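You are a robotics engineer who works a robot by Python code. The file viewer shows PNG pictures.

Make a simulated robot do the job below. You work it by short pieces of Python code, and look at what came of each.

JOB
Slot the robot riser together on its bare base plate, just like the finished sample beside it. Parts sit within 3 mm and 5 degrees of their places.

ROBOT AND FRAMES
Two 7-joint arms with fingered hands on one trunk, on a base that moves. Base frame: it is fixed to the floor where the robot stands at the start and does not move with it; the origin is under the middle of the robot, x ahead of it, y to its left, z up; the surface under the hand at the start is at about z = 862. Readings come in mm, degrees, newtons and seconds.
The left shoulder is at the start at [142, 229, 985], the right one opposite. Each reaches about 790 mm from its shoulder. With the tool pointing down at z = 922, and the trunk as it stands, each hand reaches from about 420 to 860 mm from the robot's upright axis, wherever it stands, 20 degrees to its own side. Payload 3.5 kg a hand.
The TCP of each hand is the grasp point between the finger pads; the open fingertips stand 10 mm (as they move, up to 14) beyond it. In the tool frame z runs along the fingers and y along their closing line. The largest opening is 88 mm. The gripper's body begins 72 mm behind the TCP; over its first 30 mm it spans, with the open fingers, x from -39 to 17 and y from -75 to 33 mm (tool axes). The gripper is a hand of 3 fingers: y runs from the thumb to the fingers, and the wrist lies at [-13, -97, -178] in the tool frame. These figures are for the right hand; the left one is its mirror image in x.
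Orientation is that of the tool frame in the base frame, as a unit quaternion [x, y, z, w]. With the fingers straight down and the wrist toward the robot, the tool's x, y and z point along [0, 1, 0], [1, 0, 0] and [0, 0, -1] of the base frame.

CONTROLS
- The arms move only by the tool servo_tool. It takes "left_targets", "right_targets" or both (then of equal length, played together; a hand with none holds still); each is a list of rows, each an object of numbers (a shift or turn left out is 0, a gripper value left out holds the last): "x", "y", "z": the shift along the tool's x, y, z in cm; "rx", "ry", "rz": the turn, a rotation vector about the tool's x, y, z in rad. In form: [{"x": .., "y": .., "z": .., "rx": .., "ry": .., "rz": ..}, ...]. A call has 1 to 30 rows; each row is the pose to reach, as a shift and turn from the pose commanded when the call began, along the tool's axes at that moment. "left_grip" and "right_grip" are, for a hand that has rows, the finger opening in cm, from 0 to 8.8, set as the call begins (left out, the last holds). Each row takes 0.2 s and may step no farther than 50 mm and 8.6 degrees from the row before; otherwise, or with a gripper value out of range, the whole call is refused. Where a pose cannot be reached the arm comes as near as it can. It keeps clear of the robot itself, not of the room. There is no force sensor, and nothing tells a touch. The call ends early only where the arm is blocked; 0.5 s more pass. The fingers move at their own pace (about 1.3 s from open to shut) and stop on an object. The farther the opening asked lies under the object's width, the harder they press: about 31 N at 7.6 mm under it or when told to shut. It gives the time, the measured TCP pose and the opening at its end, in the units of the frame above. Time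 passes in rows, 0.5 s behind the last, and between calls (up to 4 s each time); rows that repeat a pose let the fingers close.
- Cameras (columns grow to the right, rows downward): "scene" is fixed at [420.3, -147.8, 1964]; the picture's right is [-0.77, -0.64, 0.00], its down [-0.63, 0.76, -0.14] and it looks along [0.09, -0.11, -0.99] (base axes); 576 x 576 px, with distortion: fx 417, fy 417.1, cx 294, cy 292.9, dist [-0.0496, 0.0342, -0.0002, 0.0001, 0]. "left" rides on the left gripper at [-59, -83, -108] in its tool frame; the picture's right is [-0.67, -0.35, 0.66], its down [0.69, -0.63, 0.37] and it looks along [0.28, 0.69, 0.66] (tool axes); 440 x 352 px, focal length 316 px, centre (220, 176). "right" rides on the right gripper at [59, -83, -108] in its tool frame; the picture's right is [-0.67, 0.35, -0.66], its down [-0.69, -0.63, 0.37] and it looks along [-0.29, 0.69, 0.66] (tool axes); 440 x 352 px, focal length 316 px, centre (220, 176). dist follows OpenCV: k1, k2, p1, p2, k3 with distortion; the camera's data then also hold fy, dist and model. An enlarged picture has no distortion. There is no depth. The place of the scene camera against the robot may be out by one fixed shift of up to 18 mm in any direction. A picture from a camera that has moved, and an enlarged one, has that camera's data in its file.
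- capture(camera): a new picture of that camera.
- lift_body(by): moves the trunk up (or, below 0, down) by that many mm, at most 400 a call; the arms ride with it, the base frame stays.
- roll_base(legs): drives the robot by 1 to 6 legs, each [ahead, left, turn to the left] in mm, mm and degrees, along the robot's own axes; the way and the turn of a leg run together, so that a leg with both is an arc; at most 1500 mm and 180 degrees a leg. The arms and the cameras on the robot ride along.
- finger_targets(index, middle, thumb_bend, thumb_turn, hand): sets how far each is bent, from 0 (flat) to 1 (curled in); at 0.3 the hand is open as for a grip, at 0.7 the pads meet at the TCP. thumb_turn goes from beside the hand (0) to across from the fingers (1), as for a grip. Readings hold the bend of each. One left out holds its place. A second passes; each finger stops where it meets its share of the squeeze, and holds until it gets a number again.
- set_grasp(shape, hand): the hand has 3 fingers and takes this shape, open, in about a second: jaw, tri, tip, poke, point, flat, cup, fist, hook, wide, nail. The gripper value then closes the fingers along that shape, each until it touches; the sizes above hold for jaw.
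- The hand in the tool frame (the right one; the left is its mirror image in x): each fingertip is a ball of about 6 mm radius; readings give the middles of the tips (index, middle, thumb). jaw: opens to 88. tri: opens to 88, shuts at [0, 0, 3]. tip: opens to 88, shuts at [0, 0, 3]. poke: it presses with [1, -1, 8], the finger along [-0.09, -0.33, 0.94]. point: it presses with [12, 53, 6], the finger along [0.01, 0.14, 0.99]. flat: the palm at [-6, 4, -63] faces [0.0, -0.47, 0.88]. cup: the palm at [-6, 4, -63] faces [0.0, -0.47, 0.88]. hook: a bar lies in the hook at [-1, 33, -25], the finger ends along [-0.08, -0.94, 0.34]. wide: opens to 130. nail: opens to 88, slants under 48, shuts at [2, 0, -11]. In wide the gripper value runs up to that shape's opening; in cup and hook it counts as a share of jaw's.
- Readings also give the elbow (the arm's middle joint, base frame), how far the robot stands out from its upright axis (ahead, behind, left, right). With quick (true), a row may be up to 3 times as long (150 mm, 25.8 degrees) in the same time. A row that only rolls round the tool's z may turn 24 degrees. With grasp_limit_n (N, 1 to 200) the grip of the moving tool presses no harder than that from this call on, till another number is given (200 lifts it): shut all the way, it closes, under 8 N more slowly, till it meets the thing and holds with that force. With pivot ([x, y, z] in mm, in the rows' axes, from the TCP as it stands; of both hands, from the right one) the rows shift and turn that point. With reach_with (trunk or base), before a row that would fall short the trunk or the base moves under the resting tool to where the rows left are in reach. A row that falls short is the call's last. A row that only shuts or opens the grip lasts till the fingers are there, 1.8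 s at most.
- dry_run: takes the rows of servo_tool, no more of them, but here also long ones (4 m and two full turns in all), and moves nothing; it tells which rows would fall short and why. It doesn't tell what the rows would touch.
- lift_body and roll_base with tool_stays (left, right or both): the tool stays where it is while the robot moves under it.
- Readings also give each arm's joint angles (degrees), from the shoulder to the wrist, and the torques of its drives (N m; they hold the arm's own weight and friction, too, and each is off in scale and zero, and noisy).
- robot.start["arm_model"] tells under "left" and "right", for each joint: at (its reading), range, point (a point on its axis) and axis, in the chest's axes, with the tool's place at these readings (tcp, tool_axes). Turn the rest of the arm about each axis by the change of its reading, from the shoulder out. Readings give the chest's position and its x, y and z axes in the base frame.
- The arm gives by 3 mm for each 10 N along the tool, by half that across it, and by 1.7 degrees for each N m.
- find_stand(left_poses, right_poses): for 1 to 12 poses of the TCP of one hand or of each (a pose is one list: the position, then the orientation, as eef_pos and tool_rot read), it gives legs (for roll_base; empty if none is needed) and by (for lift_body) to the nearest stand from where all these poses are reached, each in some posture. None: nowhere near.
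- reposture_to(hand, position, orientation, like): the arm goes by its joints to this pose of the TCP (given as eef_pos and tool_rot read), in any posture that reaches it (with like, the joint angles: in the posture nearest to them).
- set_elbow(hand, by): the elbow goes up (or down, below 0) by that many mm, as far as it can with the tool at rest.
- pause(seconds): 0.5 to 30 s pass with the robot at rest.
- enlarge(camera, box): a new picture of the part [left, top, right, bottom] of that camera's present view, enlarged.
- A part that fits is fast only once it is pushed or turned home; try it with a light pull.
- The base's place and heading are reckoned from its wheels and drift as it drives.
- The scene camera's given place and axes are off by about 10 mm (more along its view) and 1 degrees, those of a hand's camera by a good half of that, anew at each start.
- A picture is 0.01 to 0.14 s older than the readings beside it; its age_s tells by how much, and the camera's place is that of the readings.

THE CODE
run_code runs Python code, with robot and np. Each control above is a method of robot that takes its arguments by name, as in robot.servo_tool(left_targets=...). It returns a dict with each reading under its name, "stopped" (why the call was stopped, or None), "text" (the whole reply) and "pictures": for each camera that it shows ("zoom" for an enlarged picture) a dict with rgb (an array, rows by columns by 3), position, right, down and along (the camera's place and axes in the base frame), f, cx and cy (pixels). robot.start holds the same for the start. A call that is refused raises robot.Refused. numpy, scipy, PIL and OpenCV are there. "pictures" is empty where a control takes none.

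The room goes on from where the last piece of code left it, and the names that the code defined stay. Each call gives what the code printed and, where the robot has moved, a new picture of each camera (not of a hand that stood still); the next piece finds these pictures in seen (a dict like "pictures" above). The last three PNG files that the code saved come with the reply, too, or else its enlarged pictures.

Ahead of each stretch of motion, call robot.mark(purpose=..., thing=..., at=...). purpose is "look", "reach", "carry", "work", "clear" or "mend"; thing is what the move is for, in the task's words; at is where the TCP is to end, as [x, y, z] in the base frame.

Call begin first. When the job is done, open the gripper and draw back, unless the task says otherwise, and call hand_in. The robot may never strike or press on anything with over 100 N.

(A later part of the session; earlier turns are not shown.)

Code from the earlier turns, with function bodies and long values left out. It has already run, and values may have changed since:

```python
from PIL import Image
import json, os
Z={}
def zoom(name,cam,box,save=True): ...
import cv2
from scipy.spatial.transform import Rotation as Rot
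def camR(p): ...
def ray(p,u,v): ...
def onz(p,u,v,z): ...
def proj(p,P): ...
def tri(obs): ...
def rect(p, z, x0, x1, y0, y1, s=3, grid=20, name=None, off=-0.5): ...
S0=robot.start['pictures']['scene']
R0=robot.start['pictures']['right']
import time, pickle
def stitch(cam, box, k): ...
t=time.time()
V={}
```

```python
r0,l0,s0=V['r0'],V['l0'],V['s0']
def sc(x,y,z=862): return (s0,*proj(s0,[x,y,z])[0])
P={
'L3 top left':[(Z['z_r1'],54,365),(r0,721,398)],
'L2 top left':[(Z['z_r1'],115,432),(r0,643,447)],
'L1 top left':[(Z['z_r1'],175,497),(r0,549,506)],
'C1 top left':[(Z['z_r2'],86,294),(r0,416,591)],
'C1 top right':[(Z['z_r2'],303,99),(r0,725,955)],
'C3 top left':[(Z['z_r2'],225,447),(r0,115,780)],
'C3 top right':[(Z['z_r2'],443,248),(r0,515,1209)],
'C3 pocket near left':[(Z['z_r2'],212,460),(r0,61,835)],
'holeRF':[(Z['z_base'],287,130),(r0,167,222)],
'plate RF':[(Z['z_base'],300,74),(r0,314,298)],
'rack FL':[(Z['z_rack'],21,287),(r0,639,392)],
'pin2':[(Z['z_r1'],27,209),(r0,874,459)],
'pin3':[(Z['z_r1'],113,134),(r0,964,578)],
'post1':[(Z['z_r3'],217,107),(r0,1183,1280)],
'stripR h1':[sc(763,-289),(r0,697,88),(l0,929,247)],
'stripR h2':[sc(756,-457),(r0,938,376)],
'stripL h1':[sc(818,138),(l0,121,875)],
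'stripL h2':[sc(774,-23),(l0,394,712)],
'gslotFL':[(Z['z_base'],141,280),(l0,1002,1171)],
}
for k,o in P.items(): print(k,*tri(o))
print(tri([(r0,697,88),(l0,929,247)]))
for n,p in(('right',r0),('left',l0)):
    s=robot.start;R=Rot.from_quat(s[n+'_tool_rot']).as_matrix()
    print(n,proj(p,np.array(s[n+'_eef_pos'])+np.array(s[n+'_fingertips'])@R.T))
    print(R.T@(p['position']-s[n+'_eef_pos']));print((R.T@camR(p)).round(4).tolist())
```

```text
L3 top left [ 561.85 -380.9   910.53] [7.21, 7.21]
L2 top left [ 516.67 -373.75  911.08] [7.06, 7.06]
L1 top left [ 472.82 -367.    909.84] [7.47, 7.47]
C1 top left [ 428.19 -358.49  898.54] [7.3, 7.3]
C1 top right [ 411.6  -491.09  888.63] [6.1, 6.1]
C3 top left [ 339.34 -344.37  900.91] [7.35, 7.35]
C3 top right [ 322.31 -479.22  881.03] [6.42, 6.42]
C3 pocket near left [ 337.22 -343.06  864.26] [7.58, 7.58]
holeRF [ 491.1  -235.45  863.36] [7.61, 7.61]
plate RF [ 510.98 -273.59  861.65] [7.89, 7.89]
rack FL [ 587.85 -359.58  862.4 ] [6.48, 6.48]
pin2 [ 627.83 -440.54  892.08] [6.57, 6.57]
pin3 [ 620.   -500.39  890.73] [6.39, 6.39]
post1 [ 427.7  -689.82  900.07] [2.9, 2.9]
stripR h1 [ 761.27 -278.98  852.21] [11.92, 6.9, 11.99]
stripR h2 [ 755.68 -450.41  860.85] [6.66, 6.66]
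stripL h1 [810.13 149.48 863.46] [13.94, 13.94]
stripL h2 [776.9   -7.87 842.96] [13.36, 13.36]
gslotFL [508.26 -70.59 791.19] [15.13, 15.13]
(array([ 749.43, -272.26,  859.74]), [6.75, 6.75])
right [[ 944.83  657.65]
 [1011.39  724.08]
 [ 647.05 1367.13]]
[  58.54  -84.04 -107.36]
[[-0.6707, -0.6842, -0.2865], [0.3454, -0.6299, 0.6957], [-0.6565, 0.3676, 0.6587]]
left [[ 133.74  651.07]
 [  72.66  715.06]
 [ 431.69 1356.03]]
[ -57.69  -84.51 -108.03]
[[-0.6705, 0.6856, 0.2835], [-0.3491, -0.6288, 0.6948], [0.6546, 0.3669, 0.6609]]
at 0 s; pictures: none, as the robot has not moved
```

```python
from scipy.optimize import least_squares
for k,p in Z.items(): p['cam']='scene' if np.allclose(p['position'],S0['position']) else ('right' if np.allclose(p['position'],R0['position']) else 'left')
def corr(p,c):
    q=dict(p);R=camR(p);Rn=R@Rot.from_rotvec(np.radians(c[3:6])).as_matrix()
    q['position']=np.array(p['position'])+R@c[:3];q['right'],q['down'],q['along']=Rn.T;return q
def crop(p,box,s=1,name=None):
    l,t,r,b=[int(x) for x in box];im=p['rgb'][max(t,0):b,max(l,0):r]
    im=cv2.resize(im,None,fx=s,fy=s,interpolation=cv2.INTER_CUBIC if s>1 else cv2.INTER_AREA)
    if name: Image.fromarray(im).save(name+'.png')
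    return im
P['barR near top L']=[sc(566,-197,866),(r0,218,30)]
del P['barR near top L']
P['stripR FL']=[sc(788,-271),(r0,693,42),(l0,843,261)]
P['stripR FL']=[sc(788,-271),(r0,693,42),(l0,843,261)]
P['stripR NL']=[sc(738,-269),(r0,638,67),(l0,930,317)]
names=list(P)
X0=np.array([tri(P[k])[0] for k in names])
ci={'scene':0,'right':1,'left':2}
grp=[['L3 top left','L2 top left','L1 top left'],['C1 top left','C1 top right','C3 top left','C3 top right'],['holeRF','plate RF','gslotFL'],['stripR h1','stripR h2','stripL h1','stripL h2','stripR FL','stripR NL'],['pin2','pin3']]
def res(x):
    C=x[:18].reshape(3,6);X=x[18:].reshape(-1,3);r=[]
    for k,Xk in zip(names,X):
        for p,u,v in P[k]:
            q=corr(p,C[ci[p['cam']]]);d=np.linalg.norm(Xk-q['position'])
            r+=list((proj(q,Xk)[0]-[u,v])*d/p['f']/0.7)
    r+=list(C[0]/[15,15,18,1,1,1])+list(C[1]/[4,4,4,.5,.5,.5])+list(C[2]/[4,4,4,.5,.5,.5])
    for g in grp:
        z=np.array([X[names.index(k),2] for k in g]);r+=list((z-z.mean())/.3)
    return np.array(r)
sol=least_squares(res,np.r_[np.zeros(18),X0.ravel()],loss='soft_l1')
C0=sol.x[:18].reshape(3,6);print(C0,sol.cost)
for k,X in zip(names,sol.x[18:].reshape(-1,3)): print(k,X)
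for n,p in(('right',r0),('left',l0)):
    s=robot.start;R=Rot.from_quat(s[n+'_tool_rot']).as_matrix()
    print(n,proj(corr(p,C0[ci[n]]),np.array(s[n+'_eef_pos'])+np.array(s[n+'_fingertips'])@R.T))
```

```text
[[-1.16  6.56 -0.73 -0.82 -0.06  0.06]
 [-1.54 -0.22 -4.95  0.17 -0.48  0.24]
 [ 1.5  -4.3   2.29  0.14 -0.04 -0.75]] 7.978781089518373
L3 top left [ 549.83 -367.98  915.48]
L2 top left [ 505.54 -361.06  915.53]
L1 top left [ 461.9  -354.33  915.46]
C1 top left [ 418.45 -346.02  902.58]
C1 top right [ 398.54 -473.39  902.53]
C3 top left [ 331.   -332.28  902.55]
C3 top right [ 311.19 -459.67  902.53]
C3 pocket near left [ 328.78 -330.59  865.21]
holeRF [ 482.6  -222.71  864.7 ]
plate RF [ 501.39 -261.01  864.66]
rack FL [ 575.89 -346.51  867.33]
pin2 [ 614.04 -426.29  897.51]
pin3 [ 605.04 -484.55  897.49]
post1 [ 413.54 -663.64  914.45]
stripR h1 [ 748.12 -269.83  865.26]
stripR h2 [ 740.69 -435.76  865.26]
stripL h1 [804.76 155.47 865.2 ]
stripL h2 [760.55  -5.08 865.24]
gslotFL [494.87 -70.08 864.67]
stripR FL [ 772.5  -251.95  865.1 ]
stripR NL [ 723.92 -249.66  865.2 ]
right [[ 964.08  663.84]
 [1029.05  728.23]
 [ 686.95 1346.01]]
left [[ 123.47  683.07]
 [  61.1   746.21]
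 [ 411.15 1425.91]]
at 0 s; pictures: none, as the robot has not moved
```

```python
TH=-8.8;PC=np.array([416.6,-106.6])
Rdown=np.array([[0,1,0],[1,0,0],[0,0,-1.]])
def Rz(d): return Rot.from_euler('z',d,degrees=True).as_matrix()
def Rt(yaw,tilt=0,roll=0): return Rz(yaw)@Rdown@Rot.from_euler('x',tilt,degrees=True).as_matrix()@Rot.from_euler('y',roll,degrees=True).as_matrix()
def pose(p,R): return [float(x) for x in p]+[float(x) for x in Rot.from_matrix(R).as_quat()]
def pl(a,b,z): return np.r_[PC+Rz(TH)[:2,:2]@[a,b],z]
tests={
'L1':([443,-475,905],0),'L3':([531,-489,905],0),'C4':([277,-390,895],0),'G4':([255,-535,895],0),'P4':([230,-635,910],0),'pin4':([596,-543,895],0),'stripR':([744,-353,870],0),
'near rib':(pl(-48,0,905),0),'near rib hi':(pl(-48,0,980),0),'far rib':(pl(48,0,905),0),
'crossL':(pl(0,72,905),90),'crossR':(pl(0,-72,905),90),'crossL hi':(pl(0,72,980),90),'gusNL':(pl(-72,48,900),90),'gusNR':(pl(-72,-48,900),90),'gusFL':(pl(72,48,900),90),
'postNL':(pl(-83,105,915),0),'postNL90':(pl(-83,105,915),90),'postNR':(pl(-83,-105,915),0),'postNL45':(pl(-83,105,915),45)}
for k,(p,y) in tests.items():
    r=robot.find_stand(right_poses=[pose(p,Rt(TH+y))]);print(k,np.array(p),{a:b for a,b in r.items() if a not in('text','pictures')})
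```

```text
L1 [ 443 -475  905] {'stopped': None, 'legs': [], 'by': 0.0}
L3 [ 531 -489  905] {'stopped': None, 'legs': [], 'by': 0.0}
C4 [ 277 -390  895] {'stopped': None, 'legs': [[0.0, 75.0, 0.0]], 'by': 0.0}
G4 [ 255 -535  895] {'stopped': None, 'legs': [], 'by': 0.0}
P4 [ 230 -635  910] {'stopped': None, 'legs': [], 'by': 0.0}
pin4 [ 596 -543  895] {'stopped': None, 'legs': [[0.0, -75.0, 0.0]], 'by': 0.0}
stripR [ 744 -353  870] {'stopped': None, 'legs': [[75.0, 0.0, 0.0]], 'by': 0.0}
near rib [369.17 -99.26 905.  ] {'stopped': None, 'legs': [[0.0, -75.0, 0.0]], 'by': 0.0}
near rib hi [369.17 -99.26 980.  ] {'stopped': None, 'legs': [[-75.0, 0.0, 0.0]], 'by': 0.0}
far rib [ 464.03 -113.94  905.  ] {'stopped': None, 'legs': [], 'by': 0.0}
crossL [427.61 -35.45 905.  ] {'stopped': None, 'legs': [], 'by': 0.0}
crossR [ 405.59 -177.75  905.  ] {'stopped': None, 'legs': [], 'by': 0.0}
crossL hi [427.61 -35.45 980.  ] {'stopped': None, 'legs': [], 'by': 0.0}
gusNL [352.79 -48.15 900.  ] {'stopped': None, 'legs': [], 'by': 0.0}
gusNR [ 338.1  -143.02  900.  ] {'stopped': None, 'legs': [], 'by': 0.0}
gusFL [495.1  -70.18 900.  ] {'stopped': None, 'legs': [], 'by': 0.0}
postNL [350.64   9.86 915.  ] {'stopped': None, 'legs': [], 'by': 100.0}
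postNL90 [350.64   9.86 915.  ] {'stopped': None, 'legs': [], 'by': 0.0}
postNR [ 318.51 -197.67  915.  ] {'stopped': None, 'legs': [[-75.0, -75.0, 0.0]], 'by': 0.0}
postNL45 [350.64   9.86 915.  ] {'stopped': None, 'legs': [], 'by': 0.0}
at 0 s; pictures: scene
```

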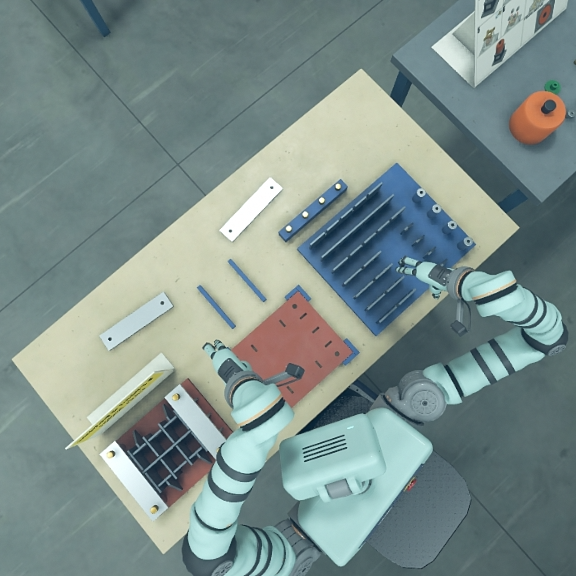

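```python
AM=robot.start['arm_model']
def rodr(a,t):
    K=np.array([[0,-a[2],a[1]],[a[2],0,-a[0]],[-a[1],a[0],0]]);return np.eye(3)+np.sin(t)*K+(1-np.cos(t))*K@K
ARM={h:dict(at=np.array(m['at']),rng=np.array(m['range']),pt=np.array(m['point']),ax=np.array(m['axis'])/np.linalg.norm(m['axis'],axis=1)[:,None],tcp=np.array(m['tcp']),R=np.array(m['tool_axes']).T) for h,m in AM.items()}
def chest(s): return np.array(s['chest position']),np.array(s['chest axes']).T
CH=chest(robot.start)
def fk(h,q,ch=None):
    ch=ch or CH;A=ARM[h];R=ch[1].copy();t=ch[0].copy();pts=[];axs=[]
    for i in range(7):
        pts.append(R@A['pt'][i]+t);axs.append(R@A['ax'][i])
        Ri=rodr(A['ax'][i],np.radians(q[i]-A['at'][i]));t=t+R@(A['pt'][i]-Ri@A['pt'][i]);R=R@Ri
    return R@A['tcp']+t,R@A['R'],np.array(pts),np.array(axs)
def ik(h,p,R,q0,ch=None,it=60,center=0.):
    A=ARM[h];q=np.array(q0,float);lo,hi=A['rng'].T;lo=lo+2;hi=hi-2
    for k in range(it):
        pp,RR,pts,axs=fk(h,q,ch)
        e=np.r_[p-pp,200*Rot.from_matrix(R@RR.T).as_rotvec()]
        if np.linalg.norm(e)<.3 and (center==0 or k>20):break
        J=np.r_[np.cross(axs,pp-pts).T,200*axs.T]
        w=np.ones(7)
        for _ in range(3):
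            Jw=J*w;Ji=Jw.T@np.linalg.inv(Jw@Jw.T+25*np.eye(6));dq=Ji@e
            if center and k<it-15:
                u=(q-(lo+hi)/2)/((hi-lo)/2);g=-center*u**7*w;dq=dq+(g-Ji@(Jw@g))
            dq=np.degrees(dq)*w;bad=((q<=lo)&(dq<0))|((q>=hi)&(dq>0))
            if not bad.any():break
            w[bad]=0
        dq*=min(1,15/max(1e-9,np.abs(dq).max()));q=np.clip(q+dq,lo,hi)
    return q,np.linalg.norm(e)
print(fk('right',robot.start['right_joint angles'])[0::2])
print(fk('left',robot.start['left_joint angles'])[0::2])
qR=robot.start['right_joint angles']
for k,(p,y) in tests.items():
    q,e=ik('right',np.array(p,float),Rt(TH+y),qR,center=.3);print(k,q.round(0),round(e,1),fk('right',q)[2][3].round(0))
```

```text
(array([ 295.68, -415.34, 1084.73]), array([[ 123.13, -173.18,  952.63],
       [ 110.75, -237.  ,  970.25],
       [  73.81, -316.66,  991.53],
       [   4.13, -503.81, 1064.96],
       [  64.1 , -495.43, 1139.37],
       [ 198.58, -427.82, 1262.36],
       [ 231.72, -427.88, 1218.56]]))
(array([ 485.41,  -42.54, 1181.12]), array([[ 123.12,  172.83,  952.68],
       [ 141.77,  228.57,  985.6 ],
       [ 193.32,  234.14, 1059.58],
       [ 313.61,  218.31, 1234.31],
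       [ 347.82,  147.03, 1288.57],
       [ 387.96,  -29.79, 1358.61],
       [ 421.25,  -29.81, 1314.82]]))
L1 [-25.  85.  71. 119. 113. -94.  56.] 0.0 [  89. -541.  972.]
L3 [-25. 101.  60. 100. 111. -78.  48.] 0.0 [ 156. -532. 1025.]
C4 [ -12.   63.   90.  142.  157. -140.   88.] 35.2 [  42. -521.  874.]
G4 [ -36.   50.   94.  126.  133. -109.   36.] 0.0 [ -64. -476.  899.]
P4 [ -35.   56.   95.  102.  135. -115.   21.] 0.0 [ -45. -492.  911.]
pin4 [-31. 116.  51.  75. 123. -62.  26.] 0.0 [ 213. -506. 1063.]
stripR [-64. 145.  99.  63.  99. -67.  52.] 19.5 [ 341. -420. 1042.]
near rib [-14. 145.  80. 142. 126. -94. 142.] 22.9 [ 269. -392. 1169.]
near rib hi [ -22.  145.   99.  132.  143. -114.  143.] 9.7 [ 280. -393. 1160.]
far rib [-34. 145.  86. 128. 115. -99. 130.] 12.5 [ 312. -400. 1124.]
crossL [-48. 145.  94. 118. 134. -57.   9.] 4.5 [ 329. -407. 1090.]
crossR [-33. 118.  75. 126. 152. -65. -14.] 0.0 [ 221. -497. 1077.]
crossL hi [-40. 145.  98. 110. 147. -68.  10.] 7.6 [ 318. -402. 1114.]
gusNL [-32. 139.  84. 135. 133. -48.  15.] 0.0 [ 292. -424. 1121.]
gusNR [-29. 117.  78. 141. 146. -59.   1.] 0.0 [ 212. -500. 1079.]
gusFL [-53. 145.  94. 105. 142. -63.  -6.] 3.4 [ 335. -411. 1074.]
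postNL [-20. 145.  95. 133. 123. -95. 152.] 145.3 [ 278. -393. 1162.]
postNL90 [-31. 145.  86. 129. 126. -45.  27.] 48.0 [ 304. -398. 1134.]
postNR [ -20.  126.   92.  142.  149. -115.  133.] 51.8 [ 231. -468. 1120.]
postNL45 [-14. 145.  81. 136. 109. -60.  98.] 74.5 [ 268. -392. 1171.]
at 0 s; pictures: none, as the robot has not moved
```

```python
def fs(keys,extra=[]):
    r=robot.find_stand(right_poses=[pose(tests[k][0],Rt(TH+tests[k][1])) for k in keys]+extra);print(keys,r['text'])
fs(['L3','C4','P4','pin4','near rib','near rib hi','crossL','gusNL','gusFL','postNL90','postNR'])
fs(['L3','C4','P4','pin4','near rib','near rib hi','crossL','gusNL','gusFL','postNL90','postNR','stripR'])
fs(['L3','C4','near rib','near rib hi','crossL','gusNL','gusFL'])
def rowto(p0,R0_,p,R):
    d=R0_.T@(np.array(p,float)-p0)/10;w=Rot.from_matrix(R0_.T@R).as_rotvec()
    return dict(zip(['x','y','z','rx','ry','rz'],map(float,np.r_[d,w])))
s=robot.start;p0=np.array(s['right_eef_pos']);R0_=Rot.from_quat(s['right_tool_rot']).as_matrix()
for k in['near rib','C4','stripR','postNR']:
    r=robot.dry_run(right_targets=[rowto(p0,R0_,tests[k][0],Rt(TH+tests[k][1]))]);print(k,r['text'])
```

```text
['L3', 'C4', 'P4', 'pin4', 'near rib', 'near rib hi', 'crossL', 'gusNL', 'gusFL', 'postNL90', 'postNR'] legs: [[75.0, -75.0, 0.0]]
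by: 300.0
['L3', 'C4', 'P4', 'pin4', 'near rib', 'near rib hi', 'crossL', 'gusNL', 'gusFL', 'postNL90', 'postNR', 'stripR'] legs: [[0.0, -375.0, 0.0], [0.0, 0.0, 90.0]]
by: 300.0
['L3', 'C4', 'near rib', 'near rib hi', 'crossL', 'gusNL', 'gusFL'] legs: []
by: 200.0
near rib right hand would fall short: row 1 (row 1: joint 4 at its end (1 is at the shoulder); short by 152.0 mm and 3.0 degrees; the last pose is in reach with the trunk moved by 150.0 mm; with reach_with the robot looks for a place from which the rows are in reach)
right fingertips at the last pose, as now bent (base frame): [[418.0, -100.0, 905.0], [417.0, -114.0, 904.0], [319.0, -90.0, 905.0]]
C4 right hand would fall short: row 1 (row 1: joint 4 at its end (1 is at the shoulder); short by 48.0 mm and 2.0 degrees; the last pose is in reach with the trunk moved by -50.0 mm; with reach_with the robot looks for a place from which the rows are in reach)
right fingertips at the last pose, as now bent (base frame): [[325.0, -391.0, 894.0], [324.0, -405.0, 893.0], [226.0, -380.0, 895.0]]
stripR right hand would fall short: row 1 (row 1: joint 2 at its end (1 is at the shoulder); short by 19.0 mm and 0.0 degrees; another posture of the arm reaches the last pose; with reach_with the robot looks for a place from which the rows are in reach)
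right fingertips at the last pose, as now bent (base frame): [[792.0, -355.0, 871.0], [791.0, -369.0, 870.0], [694.0, -344.0, 871.0]]
postNR right hand would fall short: row 1 (row 1: joint 4 at its end (1 is at the shoulder); short by 124.0 mm and 4.0 degrees; the last pose is in reach with the trunk moved by 250.0 mm; with reach_with the robot looks for a place from which the rows are in reach)
right fingertips at the last pose, as now bent (base frame): [[367.0, -198.0, 915.0], [366.0, -212.0, 914.0], [268.0, -188.0, 915.0]]
at 0 s; pictures: scene
```

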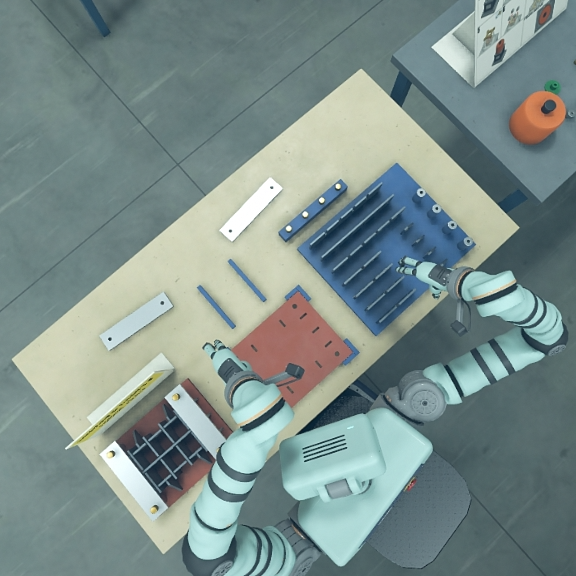

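```python
ST=dict(robot.start);LOG=[]
def upd(r,show=True):
    global ST,CH
    for k,v in r.items():
        if k not in('pictures',): ST[k]=v
    CH=chest(ST);LOG.append({k:v for k,v in ST.items() if k not in('pictures','arm_model','text')})
    if r.get('stopped'): print('STOPPED',r['stopped'])
    return r
robot.mark(purpose='reach',thing='first long rib (trunk up to reach rack and base plate)',at=[300,-418,1082])
r=upd(robot.lift_body(by=200,tool_stays='both'));print(r['text'])
```

```text
clock: 3.5
left_eef_pos: [490.1, -43.6, 1177.0]
left_tool_rot: [0.707, 0.707, -0.001, -0.002]
left_opening: 87.5
left_shape: jaw
left_bend: [0.3, 0.3, 0.3, 0.97]
left_fingertips: [[-5.5, 48.6, 2.0], [8.4, 49.6, 2.7], [0.2, -50.0, 1.2]]
left_joint angles: [127.3, 36.0, -89.4, 92.8, 114.4, -91.6, 112.6]
left_joint torques: [12.8, 4.9, 5.24, -3.2, -0.23, -0.12, 0.04]
left_elbow: [311.4, 246.2, 1379.1]
right_eef_pos: [299.3, -417.7, 1080.6]
right_tool_rot: [0.706, 0.708, -0.001, -0.002]
right_opening: 87.7
right_shape: jaw
right_bend: [0.3, 0.3, 0.3, 0.97]
right_fingertips: [[5.3, 48.5, 2.7], [-9.4, 49.5, 3.0], [0.5, -50.5, 0.8]]
right_joint angles: [-54.4, 79.2, 71.3, 137.3, 107.6, -77.4, 50.4]
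right_joint torques: [0.05, 3.21, 3.68, -0.79, -0.03, 0.22, 0.07]
right_elbow: [-65.4, -525.3, 1212.0]
trunk travel left (down, up): [-265.0, 190.0]
robot x, y, heading: [-4.2, 3.9, 0.1]
stands out: [554.0, 230.0, 309.0, 596.0]
chest position: [1.9, -1.7, 1186.1]
chest axes: [[0.9949, 0.0002, -0.1006], [0.0, 1.0, 0.0017], [0.1006, -0.0017, 0.9949]]
at 3 s; pictures: scene
```

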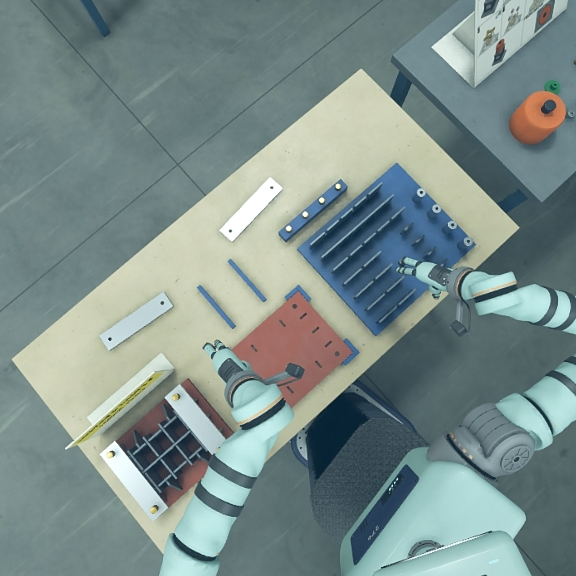

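```python
qR=ST['right_joint angles'];qL=ST['left_joint angles']
print(fk('right',qR)[0],fk('left',qL)[0])
for k,(p,y) in tests.items():
    q,e=ik('right',np.array(p,float),Rt(TH+y),qR,center=.3);print(k,q.round(0),round(e,1),fk('right',q)[2][3].round(0))
CAMT={}
for n,p in(('right',r0),('left',l0)):
    s=robot.start;R=Rot.from_quat(s[n+'_tool_rot']).as_matrix()
    CAMT[n]=(R.T@(p['position']-s[n+'_eef_pos']),R.T@camR(p))
def handcam(h,p,R,f=316):
    t,Rc=CAMT[h];Rw=R@Rc
    return dict(position=p+R@t,right=Rw[:,0],down=Rw[:,1],along=Rw[:,2],f=f,cx=220*f/316,cy=176*f/316)
for yaw,tilt,p in[(-90,-15,pl(60,235,1030)),(-90,15,pl(60,235,1030)),(-100,-12,pl(90,235,1030)),(-80,-12,pl(40,235,1030))]:
    R=Rt(TH+yaw,tilt);c=handcam('left',p,R);q,e=ik('left',p,R,qL,center=.3)
    print(yaw,tilt,R[:,2],q.round(0),round(e,1),fk('left',q)[2][[3,5]].round(0).tolist(),c['position'])
    print(proj(c,[pl(0,0,868),pl(107,140,868),pl(-107,140,868),pl(107,-140,868),pl(-107,-140,868),pl(0,0,960),pl(83,105,950)]).round(0).tolist())
V['s1']=stitch('scene',[96,365,250,530],6)
rect(corr(V['s1'],C0[0]),915,380,640,70,420,s=3,name='sample')
```

```text
[ 296.02 -414.96 1082.15] [ 486.45  -42.69 1178.58]
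L1 [-58. 132.  19. 102.  35. -13. 106.] 0.1 [ 164. -480. 1306.]
L3 [-64. 145.  20.  85.  78.  -3.  67.] 23.1 [ 217. -441. 1302.]
C4 [-49.  87.  18. 142.  41. -55.  87.] 0.2 [ -31. -536. 1201.]
G4 [-34.  44.  41. 121.  83. -77.  19.] 0.0 [-115. -453. 1027.]
P4 [-30.  47.  51. 101.  97. -83.   1.] 0.0 [ -97. -468. 1032.]
pin4 [-64. 145.  19.  78. 162.  -2. -17.] 83.7 [ 217. -441. 1302.]
stripR [-64. 145.  38.  86.  55. -10.  94.] 205.5 [ 222. -434. 1307.]
near rib [-64. 145.  55. 139.  55. -57. 137.] 96.1 [ 224. -429. 1313.]
near rib hi [-64. 145.  69. 140.  73. -69. 134.] 61.8 [ 224. -425. 1319.]
far rib [-64. 145.  55. 127.  55. -46. 125.] 109.1 [ 224. -429. 1313.]
crossL [-64. 145.  55. 124. 125.  -8. -36.] 126.1 [ 224. -429. 1313.]
crossR [-64. 145.  44. 115. 162. -18. -74.] 37.9 [ 223. -432. 1309.]
crossL hi [-64. 145.  64. 121. 129. -18. -29.] 88.3 [ 224. -426. 1317.]
gusNL [-64. 145.  52. 132.  88.  -7.   0.] 95.4 [ 223. -430. 1312.]
gusNR [-64. 145.  44. 127. 141.  -8. -58.] 31.6 [ 222. -433. 1309.]
gusFL [-64. 145.  54. 112. 162. -19. -68.] 139.9 [ 223. -429. 1312.]
postNL [-64. 145.  64. 142.  60. -53. 135.] 163.9 [ 224. -426. 1316.]
postNL90 [-64. 145.  55. 132.  73.  -2.  15.] 128.9 [ 224. -429. 1313.]
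postNR [-64. 145.  47. 142.  55. -65. 141.] 33.5 [ 223. -431. 1310.]
postNL45 [-64. 145.  61. 137.  45. -27.  95.] 133.5 [ 224. -427. 1315.]
-90 -15 [-0.04 -0.26 -0.97] [ 64.  47. -38.  79. 143. -95. -32.] 0.1 [[304.0, 393.0, 1112.0], [546.0, 253.0, 1177.0]] [ 471.6   233.58 1112.47]
[[315.0, 135.0], [293.0, 270.0], [489.0, 110.0], [234.0, 147.0], [329.0, 49.0], [267.0, 89.0], [244.0, 194.0]]
-90 15 [ 0.04  0.26 -0.97] [ 83.  48. -61.  83. 134. -99. -17.] 0.0 [[332.0, 366.0, 1192.0], [532.0, 161.0, 1227.0]] [ 463.04  178.32 1156.22]
[[230.0, 52.0], [230.0, 197.0], [395.0, 36.0], [134.0, 61.0], [229.0, -66.0], [180.0, 3.0], [181.0, 138.0]]
-100 -12 [-0.07 -0.2  -0.98] [  71.   36.  -34.   60.  147. -116.  -34.] 0.1 [[335.0, 334.0, 1120.0], [596.0, 233.0, 1184.0]] [ 520.75  229.97 1118.09]
[[295.0, 130.0], [298.0, 257.0], [456.0, 81.0], [213.0, 155.0], [294.0, 54.0], [249.0, 86.0], [244.0, 183.0]]
-80 -12 [ 0.   -0.21 -0.98] [ 65.  58. -48.  93. 137. -76. -28.] 0.1 [[283.0, 433.0, 1143.0], [502.0, 251.0, 1184.0]] [ 432.2   223.4  1118.09]
[[322.0, 119.0], [281.0, 256.0], [502.0, 120.0], [243.0, 118.0], [352.0, 19.0], [275.0, 69.0], [239.0, 182.0]]
at 3 s; pictures: sample.png
```

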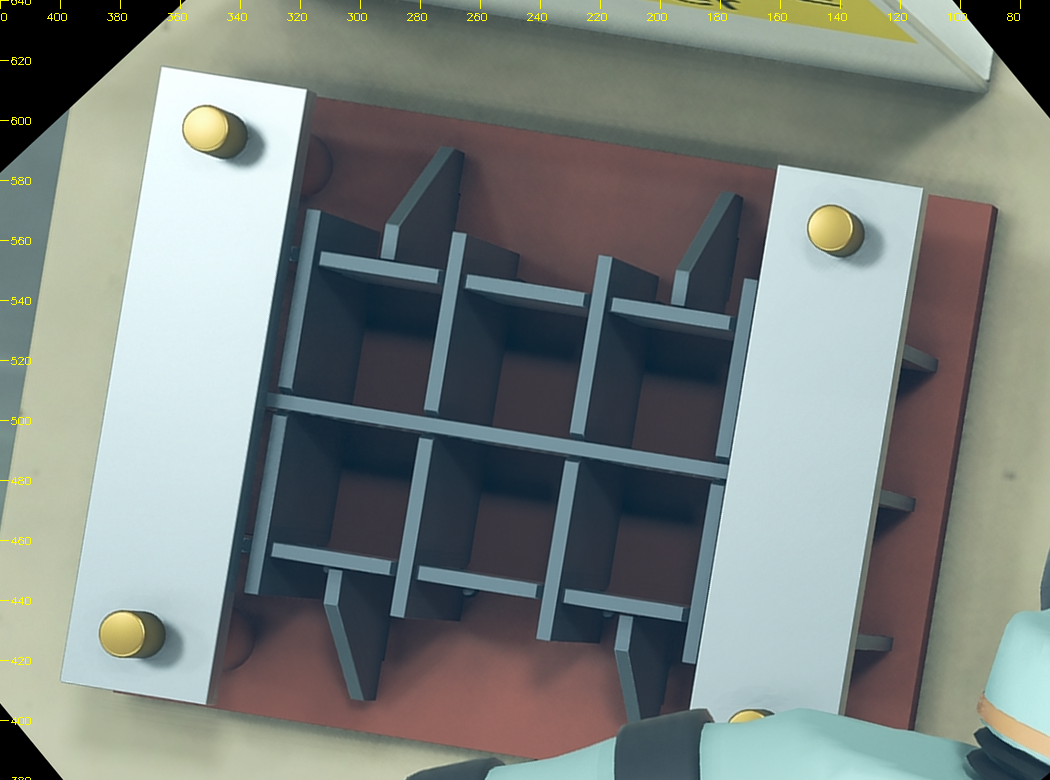

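```python
rng=np.random.default_rng(0)
def margin(h,q):
    lo,hi=ARM[h]['rng'].T;return np.minimum(q-lo,hi-q).min()
def iks(h,p,R,n=25,ch=None):
    lo,hi=ARM[h]['rng'].T;out=[]
    for i in range(n):
        q,e=ik(h,np.array(p,float),R,lo+(hi-lo)*rng.random(7),ch,it=80,center=.5)
        if e<1 and not any(np.abs(q-o).max()<25 for o in out): out.append(q)
    return sorted(out,key=lambda q:-margin(h,q))
tests.update({'gusNL-90':(pl(-72,48,900),-90),'gusNR-90':(pl(-72,-48,900),-90),'G1_180':([385,-555,895],180),'G4_180':([255,-535,895],180),'G1':([385,-555,895],0)})
qN=np.array([50,45,-30,90,30,-40,0.])
for k in['L3','near rib','crossL','gusFL','gusNL-90','G1_180','G4_180']:
    p,y=tests[k]
    for q in iks('right',p,Rt(TH+y))[:5]: print(k,q.round(0),round(margin('right',q)),fk('right',q)[2][3].round(0))
```

```text
L3 [ 36.  80. -41.  86.  79. -52.  45.] 58 [ 155. -520. 1146.]
L3 [  32.   26.   32.   86.   52. -103.   18.] 49 [ 203. -369.  958.]
L3 [  83.   87. -109.   87.   81.  -26.   52.] 38 [ 194. -503. 1241.]
L3 [  83.   87. -109.   87. -112.   26. -142.] 30 [ 194. -503. 1241.]
L3 [ 89.   8. 118.  87. -21. -82. -59.] 29 [ 357. -217. 1148.]
near rib [  7. -11. -26. 133. 103. 130. 151.] 11 [  72. -171.  890.]
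near rib [   9.   -7.  -27.  133.   22. -134.   72.] 11 [  82. -188.  887.]
near rib [  63.   45.  -75.  135.   76. -130.  151.] 9 [ 299. -383. 1084.]
near rib [ 118.   33. -128.  134. -159.   80.  -52.] 5 [ 341. -252. 1315.]
crossL [  38.   20.  -25.  105.   92. -109.    5.] 39 [ 235. -306.  955.]
crossL [ 50.  38. -45. 106.  95. -82.   4.] 38 [ 274. -371. 1028.]
crossL [  97.   49. -107.  107.  108.  -24.  -10.] 37 [ 334. -357. 1237.]
crossL [  50.   38.  -46.  106. -132.   82.  137.] 32 [ 274. -371. 1028.]
crossL [ 115.   39. -132.  106.   15.    8.   80.] 15 [ 338. -291. 1307.]
gusFL [ 63.  45. -59.  90. 108. -66. -15.] 54 [ 303. -383. 1093.]
gusFL [  55.   39.  -46.   90. -121.   79.  124.] 43 [ 290. -369. 1051.]
gusFL [  93.   49. -105.   90.  -60.   33.  124.] 42 [ 334. -361. 1220.]
gusFL [ 85.  50. -92.  90. 125. -41. -29.] 39 [ 327. -375. 1188.]
gusFL [ 107.   42. -127.   90.  -13.   24.   93.] 20 [ 342. -315. 1273.]
gusNL-90 [ 105.   18. -107.   98. -111.  111.  -23.] 40 [ 357. -189. 1237.]
gusNL-90 [ 100.   19. -101.   98.  142. -121. -124.] 22 [ 361. -204. 1213.]
G1_180 [  77.   75. -106.   56. -103.  120.  -44.] 41 [ 237. -480. 1201.]
G1_180 [  80.   24.  113.   56.   24.  124. -101.] 34 [ 344. -312. 1128.]
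G1_180 [  57.   74.  -67.   56.  152. -141. -124.] 12 [ 215. -492. 1157.]
G1_180 [  83.   25.  120.   56.  -79. -119.  165.] 7 [ 346. -314. 1143.]
G4_180 [  55.  100.  -84.   95. -106.  110.  -24.] 47 [ 117. -530. 1237.]
G4_180 [  25.   97.  -47.   95. -116.  120.  -27.] 44 [  99. -537. 1208.]
G4_180 [  69.    8.  100.   95.  -55. -126.  138.] 31 [ 325. -252. 1052.]
G4_180 [  83.   99. -117.   95.  -99.  102.  -23.] 30 [ 132. -523. 1257.]
G4_180 [ 87.  15. 121.  95. -88. -97. 129.] 26 [ 356. -259. 1144.]
at 3 s; pictures: none, as the robot has not moved
```

```python
def pathik(h,q,wps,n=8,center=.5,ch=None,verbose=True):
    worst=0;mm=999
    for (p0,y0),(p1,y1) in zip(wps[:-1],wps[1:]):
        for t in np.linspace(0,1,n+1)[1:]:
            p=np.array(p0)*(1-t)+np.array(p1)*t;q,e=ik(h,p,Rt(TH+y0*(1-t)+y1*t),q,ch,center=center,it=45);worst=max(worst,e);mm=min(mm,margin(h,q))
        if verbose: print('   ',np.round(p1),y1,q.round(0),round(e,1),fk(h,q)[2][3].round(0))
    return q,worst,mm
qL3=np.array([36,80,-41,86,79,-52,45.])
G=[np.array([385-43.3*i,-555+6.7*i,895]) for i in range(4)]
up=np.array([0,0,80])
for i in range(4):
    print('G',i+1,'180');print(pathik('right',qL3,[([531,-489,975],0),(G[i]+up,180),(G[i],180),(G[i]+up,180),(pl(-72,48,970),90),(pl(-72,48,900),90)])[1:])
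print('0 -> -90');print(pathik('right',qL3,[([531,-489,975],0),(G[0],0),(G[0]+up,0),(pl(-72,-48,970),-90),(pl(-72,48,900),-90)])[1:])
```

```text
G 1 180
    [ 385. -555.  975.] 180 [  75.   84.  -86.   64.  162. -141. -123.] 12.8 [ 201. -501. 1226.]
    [ 385. -555.  895.] 180 [  61.   75.  -75.   56.  153. -135. -129.] 0.1 [ 219. -491. 1167.]
    [ 385. -555.  975.] 180 [  80.   84.  -94.   64.  162. -137. -127.] 10.5 [ 205. -498. 1235.]
    [353. -48. 970.] 90 [ 58.  51. -51. 128.  98. -77.  21.] 0.0 [ 278. -419. 1094.]
    [353. -48. 900.] 90 [ 50.  49. -56. 123.  87. -71.  14.] 0.0 [ 259. -417. 1055.]
(np.float64(50.95424475876007), np.float64(2.0))
G 2 180
    [ 342. -548.  975.] 180 [  84.   91. -102.   77.  162. -131. -127.] 0.2 [ 173. -510. 1254.]
    [ 342. -548.  895.] 180 [  57.   85.  -75.   72.  151. -127. -128.] 0.1 [ 179. -514. 1188.]
    [ 342. -548.  975.] 180 [  84.   91. -102.   77.  162. -131. -127.] 0.2 [ 173. -510. 1254.]
    [353. -48. 970.] 90 [ 58.  52. -52. 128.  98. -76.  21.] 0.0 [ 279. -419. 1097.]
    [353. -48. 900.] 90 [ 50.  49. -56. 123.  87. -70.  14.] 0.0 [ 259. -417. 1056.]
(np.float64(54.85087516971231), np.float64(2.0))
G 3 180
    [ 298. -542.  975.] 180 [  81.  100.  -99.   89.  159. -128. -125.] 0.1 [ 132. -522. 1263.]
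    [ 298. -542.  895.] 180 [  51.   92.  -74.   85.  148. -120. -129.] 0.1 [ 143. -527. 1208.]
    [ 298. -542.  975.] 180 [  82.  100. -100.   89.  159. -128. -125.] 0.1 [ 132. -521. 1264.]
    [353. -48. 970.] 90 [ 59.  53. -53. 128.  97. -75.  21.] 0.0 [ 280. -421. 1103.]
    [353. -48. 900.] 90 [ 51.  49. -57. 123.  87. -70.  14.] 0.0 [ 260. -418. 1058.]
(np.float64(46.57934868804893), np.float64(2.0))
G 4 180
    [ 255. -535.  975.] 180 [  80.  108.  -99.  100.  155. -124. -125.] 0.1 [  92. -526. 1274.]
    [ 255. -535.  895.] 180 [  47.  100.  -74.   95.  145. -112. -132.] 0.0 [ 112. -532. 1230.]
    [ 255. -535.  975.] 180 [  75.  108.  -94.  100.  156. -124. -125.] 0.1 [  92. -527. 1273.]
    [353. -48. 970.] 90 [ 65.  56. -60. 128.  97. -68.  20.] 0.0 [ 286. -425. 1130.]
    [353. -48. 900.] 90 [ 54.  51. -60. 123.  86. -67.  14.] 0.0 [ 266. -420. 1071.]
(np.float64(53.440995859587986), np.float64(2.0))
0 -> -90
    [ 385. -555.  895.] 0 [  6. 109. -41. 102.  78. -15.  41.] 0.0 [  71. -531. 1260.]
    [ 385. -555.  975.] 0 [ 34. 119. -63. 107. 105. -20.  21.] 0.0 [  51. -514. 1312.]
    [ 338. -143.  970.] -90 [ 150.   11. -145.  118.  162.  -59.  170.] 29.3 [ 242. -109. 1419.]
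    [353. -48. 900.] -90 [ 141.   -3. -144.  105.  162.  -49.  170.] 41.6 [ 261.  -57. 1351.]
(np.float64(41.64476001015214), np.float64(2.0))
at 3 s; pictures: none, as the robot has not moved
```

```python
from scipy.spatial.transform import Slerp
CMD={h:(np.array(ST[h+'_eef_pos']),Rot.from_quat(ST[h+'_tool_rot']).as_matrix()) for h in('left','right')}
def meas(h): return np.array(ST[h+'_eef_pos']),Rot.from_quat(ST[h+'_tool_rot']).as_matrix()
def plan(h,wps,v=42,w=7.8,acc=14,blend=25,vend=None,start=None):
    """wps: (p,R[,speed limit mm/row on the way to it]); corners rounded; returns list of (p,R) rows"""
    p0,R0=start or CMD[h];Ps=[p0]+[np.array(x[0],float) for x in wps];Rs=[R0]+[x[1] for x in wps];vs=[x[2] if len(x)>2 else v for x in wps]
    k=v/w  # mm per degree
    D=[max(np.linalg.norm(Ps[i+1]-Ps[i]),k*np.degrees(Rot.from_matrix(Rs[i].T@Rs[i+1]).magnitude()),1e-3) for i in range(len(wps))]
    S=np.r_[0,np.cumsum(D)];sl=Slerp(S,Rot.from_matrix(np.array(Rs)));Ps=np.array(Ps)
    lin=lambda s:(np.array([np.interp(s,S,Ps[:,j]) for j in range(3)]),sl(np.clip(s,0,S[-1])))
    def at(s):
        for i in range(1,len(S)-1):
            b=min(blend,D[i-1]/2,D[i]/2)
            if abs(s-S[i])<b:
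                t=(s-S[i]+b)/(2*b);pa,Ra=lin(S[i]-b+t*b);pb,Rb=lin(S[i]+t*b)
                return pa*(1-t)+pb*t,Slerp([0,1],Rot.concatenate([Ra,Rb]))(t).as_matrix()
        p,R=lin(s);return p,R.as_matrix()
    g=np.linspace(0,S[-1],600);ds=g[1];vl=np.array(vs,float)[np.clip(np.searchsorted(S,g,side='right')-1,0,len(vs)-1)]
    vl[0]=min(vl[0],acc/4);vl[-1]=min(vl[-1],acc/4)
    for i in range(1,600): vl[i]=min(vl[i],np.sqrt(vl[i-1]**2+2*acc*ds))
    for i in range(598,-1,-1): vl[i]=min(vl[i],np.sqrt(vl[i+1]**2+2*acc*ds))
    T=np.r_[0,np.cumsum(ds*2/(vl[1:]+vl[:-1]))];n=max(1,int(np.ceil(T[-1]-1e-6)))
    return [at(s) for s in np.interp(np.linspace(0,T[-1],n+1)[1:],T,g)]
def rows(h,path): return [rowto(*CMD[h],p,R) for p,R in path]
def dry(h,path):
    if len(path)>30: path=[path[int(round(i))] for i in np.linspace(0,len(path)-1,30)]
    r=robot.dry_run(**{h+'_targets':rows(h,path)});t=r['text'].split('\n')[0];print('dry',len(path),t);return 'short' not in t or 'no row' in t
def run(h,path,grip=None,**kw):
    for i in range(0,len(path),30):
        seg=path[i:i+30];a={h+'_targets':rows(h,seg)}
        if grip is not None and i==0:a[h+'_grip']=grip
        r=upd(robot.servo_tool(**a,**kw))
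        if r.get('stopped'): print(r['text']);CMD[h]=meas(h);return r
        CMD[h]=seg[-1]
    p,R=meas(h);print(h,'t',ST['clock'],'pos',p,'err',p-CMD[h][0],np.degrees(Rot.from_matrix(R@CMD[h][1].T).as_rotvec()),'open',ST[h+'_opening'],'q',ST[h+'_joint angles'])
    return r
pL=pl(60,240,1045);RL=Rt(TH-90,-14)
path=plan('left',[(pL,RL)]);dry('left',path)
```

```text
dry 16 every row is in reach
at 3 s; pictures: scene
```

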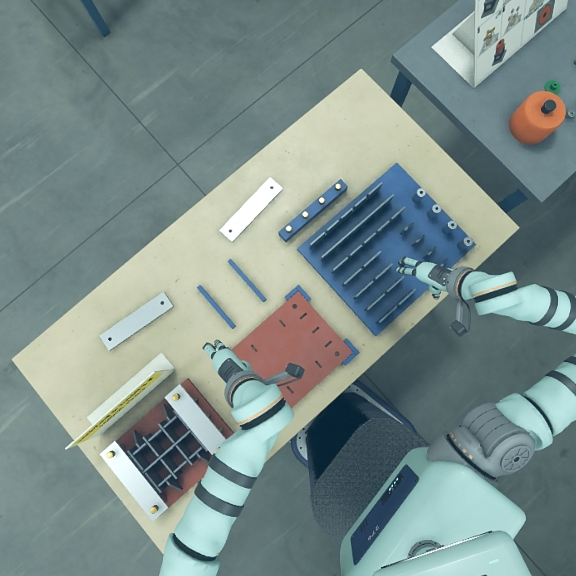

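```python
robot.mark(purpose='clear',thing='base plate (left hand out of the way, its camera on the plate)',at=pL.tolist())
r=run('left',path);print(r['text'])
```

```text
left t 7.7 pos [ 510.6  121.7 1048. ] err [-2.01  0.3   3.  ] [-0.17 -0.01  0.14] open 87.5 q [72.7, 55.1, -53.8, 81.4, 151.8, -85.1, -39.8]
clock: 7.7
left_eef_pos: [510.6, 121.7, 1048.0]
left_tool_rot: [0.99, -0.075, -0.009, 0.123]
left_opening: 87.5
left_shape: jaw
left_bend: [0.3, 0.3, 0.3, 0.97]
left_fingertips: [[-5.5, 48.6, 2.0], [8.4, 49.6, 2.7], [0.2, -50.0, 1.2]]
left_joint angles: [72.7, 55.1, -53.8, 81.4, 151.8, -85.1, -39.8]
left_joint torques: [14.22, 6.13, 5.8, 0.51, 0.5, 0.27, 0.08]
left_elbow: [305.2, 413.5, 1166.4]
right_eef_pos: [299.5, -416.6, 1081.0]
right_tool_rot: [0.706, 0.708, -0.001, -0.001]
right_opening: 87.7
right_shape: jaw
right_bend: [0.3, 0.3, 0.3, 0.97]
right_fingertips: [[5.3, 48.5, 2.7], [-9.4, 49.5, 3.0], [0.5, -50.5, 0.8]]
right_joint angles: [-54.4, 79.0, 71.1, 137.2, 107.5, -77.2, 50.2]
right_joint torques: [0.17, 3.42, 3.46, -0.81, -0.14, 0.34, 0.03]
right_elbow: [-64.3, -524.6, 1212.8]
left joints allow a turn about the tool's z of: [30.0, -200.0]
trunk travel left (down, up): [-265.0, 190.0]
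robot x, y, heading: [-4.2, 3.9, 0.1]
stands out: [604.0, 230.0, 484.0, 594.0]
chest position: [1.3, -0.3, 1188.0]
chest axes: [[0.995, 0.0001, -0.0997], [0.0, 1.0, 0.0007], [0.0997, -0.0007, 0.995]]
at 8 s; pictures: scene, left
```

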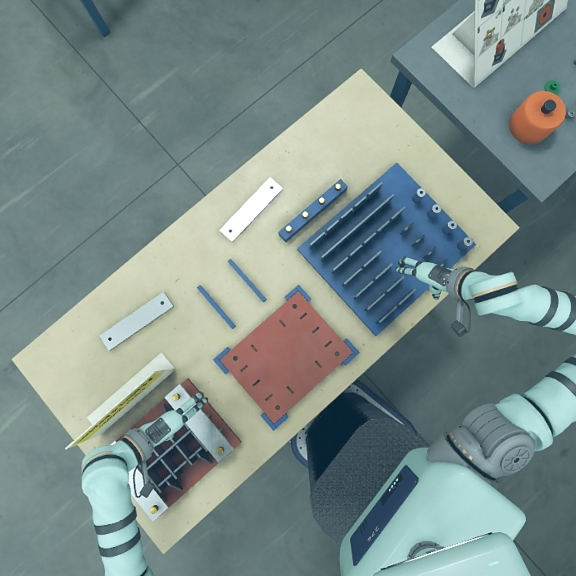

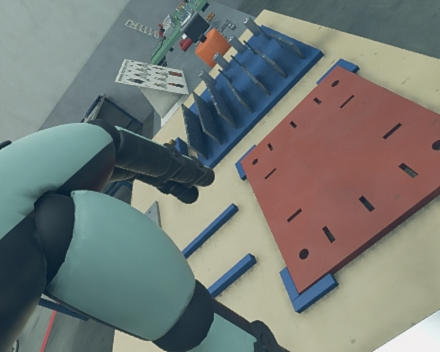

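```python
def snap(name,cam,box,k):
    p=stitch(cam,box,k);p['key']=cam if cam=='scene' else f"{cam}@{ST['clock']}";p['st']=dict(LOG[-1]) if LOG else None;V[name]=p;return p
V['s0']['key']=V['s1']['key']='scene';V['r0']['key']='right@0';V['l0']['key']='left@0'
V['r0']['st']=V['l0']['st']={k:v for k,v in robot.start.items() if k not in('pictures','arm_model','text')}
snap('s2','scene',[195,270,383,440],6)
snap('l1','left',[114,0,440,346],4)
pH=np.array([290,-585,1020.]);RH=Rt(TH)
q,e=ik('right',pH,RH,[30,70,-45,110,80,-70,40],center=.3);print(q,e,fk('right',q)[2][3])
for q in iks('right',pH,RH)[:8]: print(q.round(0),round(margin('right',q)),fk('right',q)[2][3].round(0))
crop(V['l1'],[350,0,1304,1300],.8,'l1')
```

```text
[  7.99 142.22 -62.96 112.07  38.1   22.4   74.69] 0.04028661692171047 [  53.51 -443.56 1407.28]
[-31.  62.  54. 111. 104. -89.  26.] 33 [ -67. -511. 1096.]
[103.  38. 115. 112.  76. 115.  21.] 32 [ 334. -342. 1265.]
[ 100.   36.  113.  112.  -22. -120.  -78.] 32 [ 338. -340. 1249.]
[ -25.   59.   54.  111. -135.   96.  149.] 23 [ -56. -506. 1074.]
[ 136.   56.  125.  111.  -67.  -69. -111.] 22 [ 239. -383. 1399.]
[ 63. 136. -93. 113. -61.  26. 155.] 11 [ -39. -485. 1337.]
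[  79.  137. -102.  113.  121.  -33.   -2.] 10 [ -56. -491. 1309.]
[ 21. 139. -69. 112.  13.  18.  97.] 8 [  25. -457. 1394.]
at 8 s; pictures: l1.png
```

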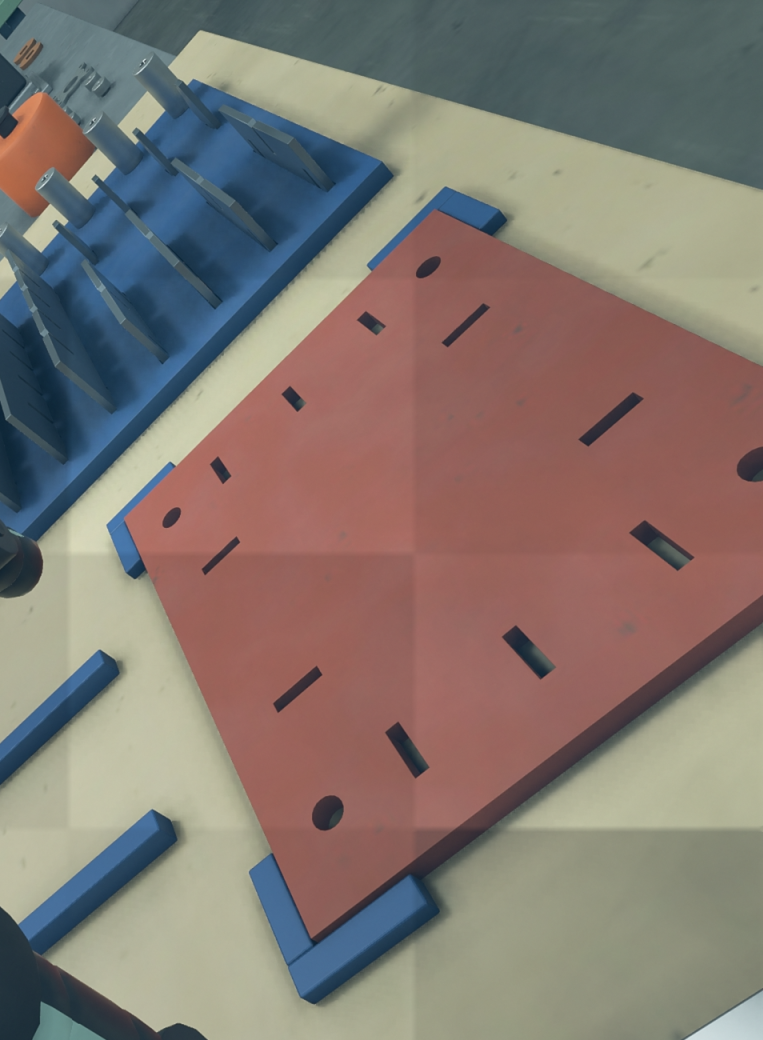

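```python
CMD['right']=meas('right')
def dryw(h,wps):
    r=robot.dry_run(**{h+'_targets':rows(h,[(w[0],w[1]) for w in wps])});print(r['text'].split('\n')[0])
dryw('right',[(pH,RH),(G[1],RH),(G[1]+up,RH),(pl(62,48,960),Rt(TH+90)),(pl(62,48,900),Rt(TH+90))])
dryw('right',[(pH,RH),(G[1],RH),(G[1]+up,RH),([430,-330,980],Rt(TH+45)),(pl(62,-48,960),Rt(TH+90)),(pl(62,-48,900),Rt(TH+90))])
dryw('right',[(pH,RH),([531,-489,975],RH),([531,-489,905],RH),([531,-489,975],RH),(pl(48,0,975),RH),(pl(48,0,905),RH)])
for p in ([330,-570,985],G[1],G[1]+up,[400,-540,1000]):
    print(p)
    for q in iks('right',p,RH,40)[:12]: 
        if q[4]>0 and q[5]<0: print('  ',q.round(0),round(margin('right',q)),fk('right',q)[2][3].round(0))
```

```text
every row is in reach
every row is in reach
every row is in reach
[330, -570, 985]
   [  -7.   49.   47.  110.   94. -109.   30.] 34 [   7. -482. 1007.]
   [  84.   24.  109.  112.    2. -132.  -57.] 32 [ 349. -305. 1154.]
   [-37.  74.  42. 108.  96. -66.  26.] 29 [ -52. -528. 1150.]
   [  95.  130. -116.  111.  103.  -33.   14.] 17 [ -25. -514. 1278.]
[ 341.7 -548.3  895. ]
   [  -2.   32.   44.  109.   78. -105.   18.] 35 [  24. -417.  941.]
   [-34.  77.  21. 107.  80. -47.  30.] 32 [ -33. -532. 1147.]
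   [ 55. 115. -97. 111.  47.  -9.  66.] 32 [  52. -524. 1285.]
   [ 15. 115. -59. 110.  29.  -7.  88.] 32 [  62. -520. 1294.]
   [  74.   14.  116.  110.   11. -123.  -60.] 31 [ 336. -274. 1084.]
[ 341.7 -548.3  975. ]
   [-22.  64.  38. 112.  91. -83.  32.] 32 [ -32. -515. 1080.]
   [   5.   37.   49.  113.   91. -127.   33.] 31 [  61. -439.  959.]
   [  84.   19.  110.  115.    3. -130.  -57.] 29 [ 353. -280. 1144.]
   [ 31. 127. -68. 114. 107. -11.  15.] 20 [  33. -497. 1342.]
   [  90.  127. -114.  114.   94.  -30.   25.] 20 [  -9. -516. 1285.]
   [ 14. 129. -55. 114. 138.  -5. -14.] 18 [  53. -486. 1359.]
[400, -540, 1000]
   [-10.  73.  28. 105.  92. -82.  37.] 39 [  24. -531. 1107.]
   [  2. 126. -33. 106. 119. -16.  15.] 21 [  75. -492. 1347.]
at 8 s; pictures: scene
```

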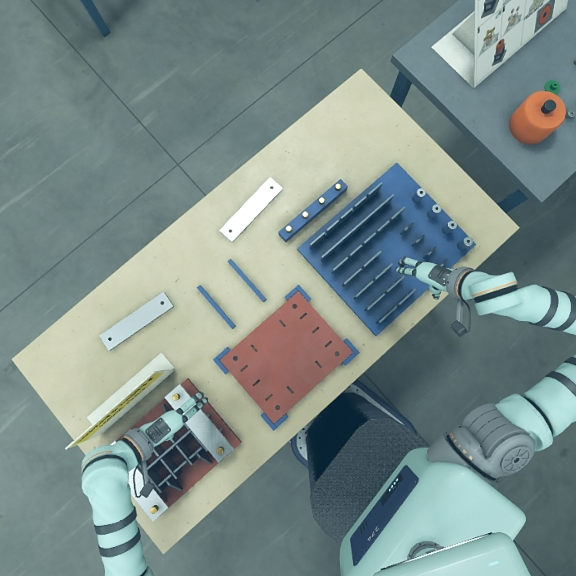

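```python
robot.mark(purpose='reach',thing='gusset',at=[342,-548,895])
pH=np.array([300,-580,1000.])
r=run('right',plan('right',[(pH,RH)]),grip=2.4)
print(ST['right_fingertips'],ST['right_elbow'])
snap('r1','right',[0,0,440,352],4)
crop(V['r1'],[0,0,1760,1408],.7,'r1');
```

```text
right t 10.2 pos [ 298.8 -579.1 1001.9] err [-1.2  0.9  1.9] [ 0.06 -0.25 -0.12] open 22.7 q [-40.6, 67.5, 51.6, 111.8, 100.6, -73.9, 23.8]
[[3.9, 17.5, 3.4], [-8.6, 19.1, 3.2], [-0.1, -19.4, 3.3]] [-78.1, -518.1, 1136.9]
at 10 s; pictures: scene, right, r1.png
```

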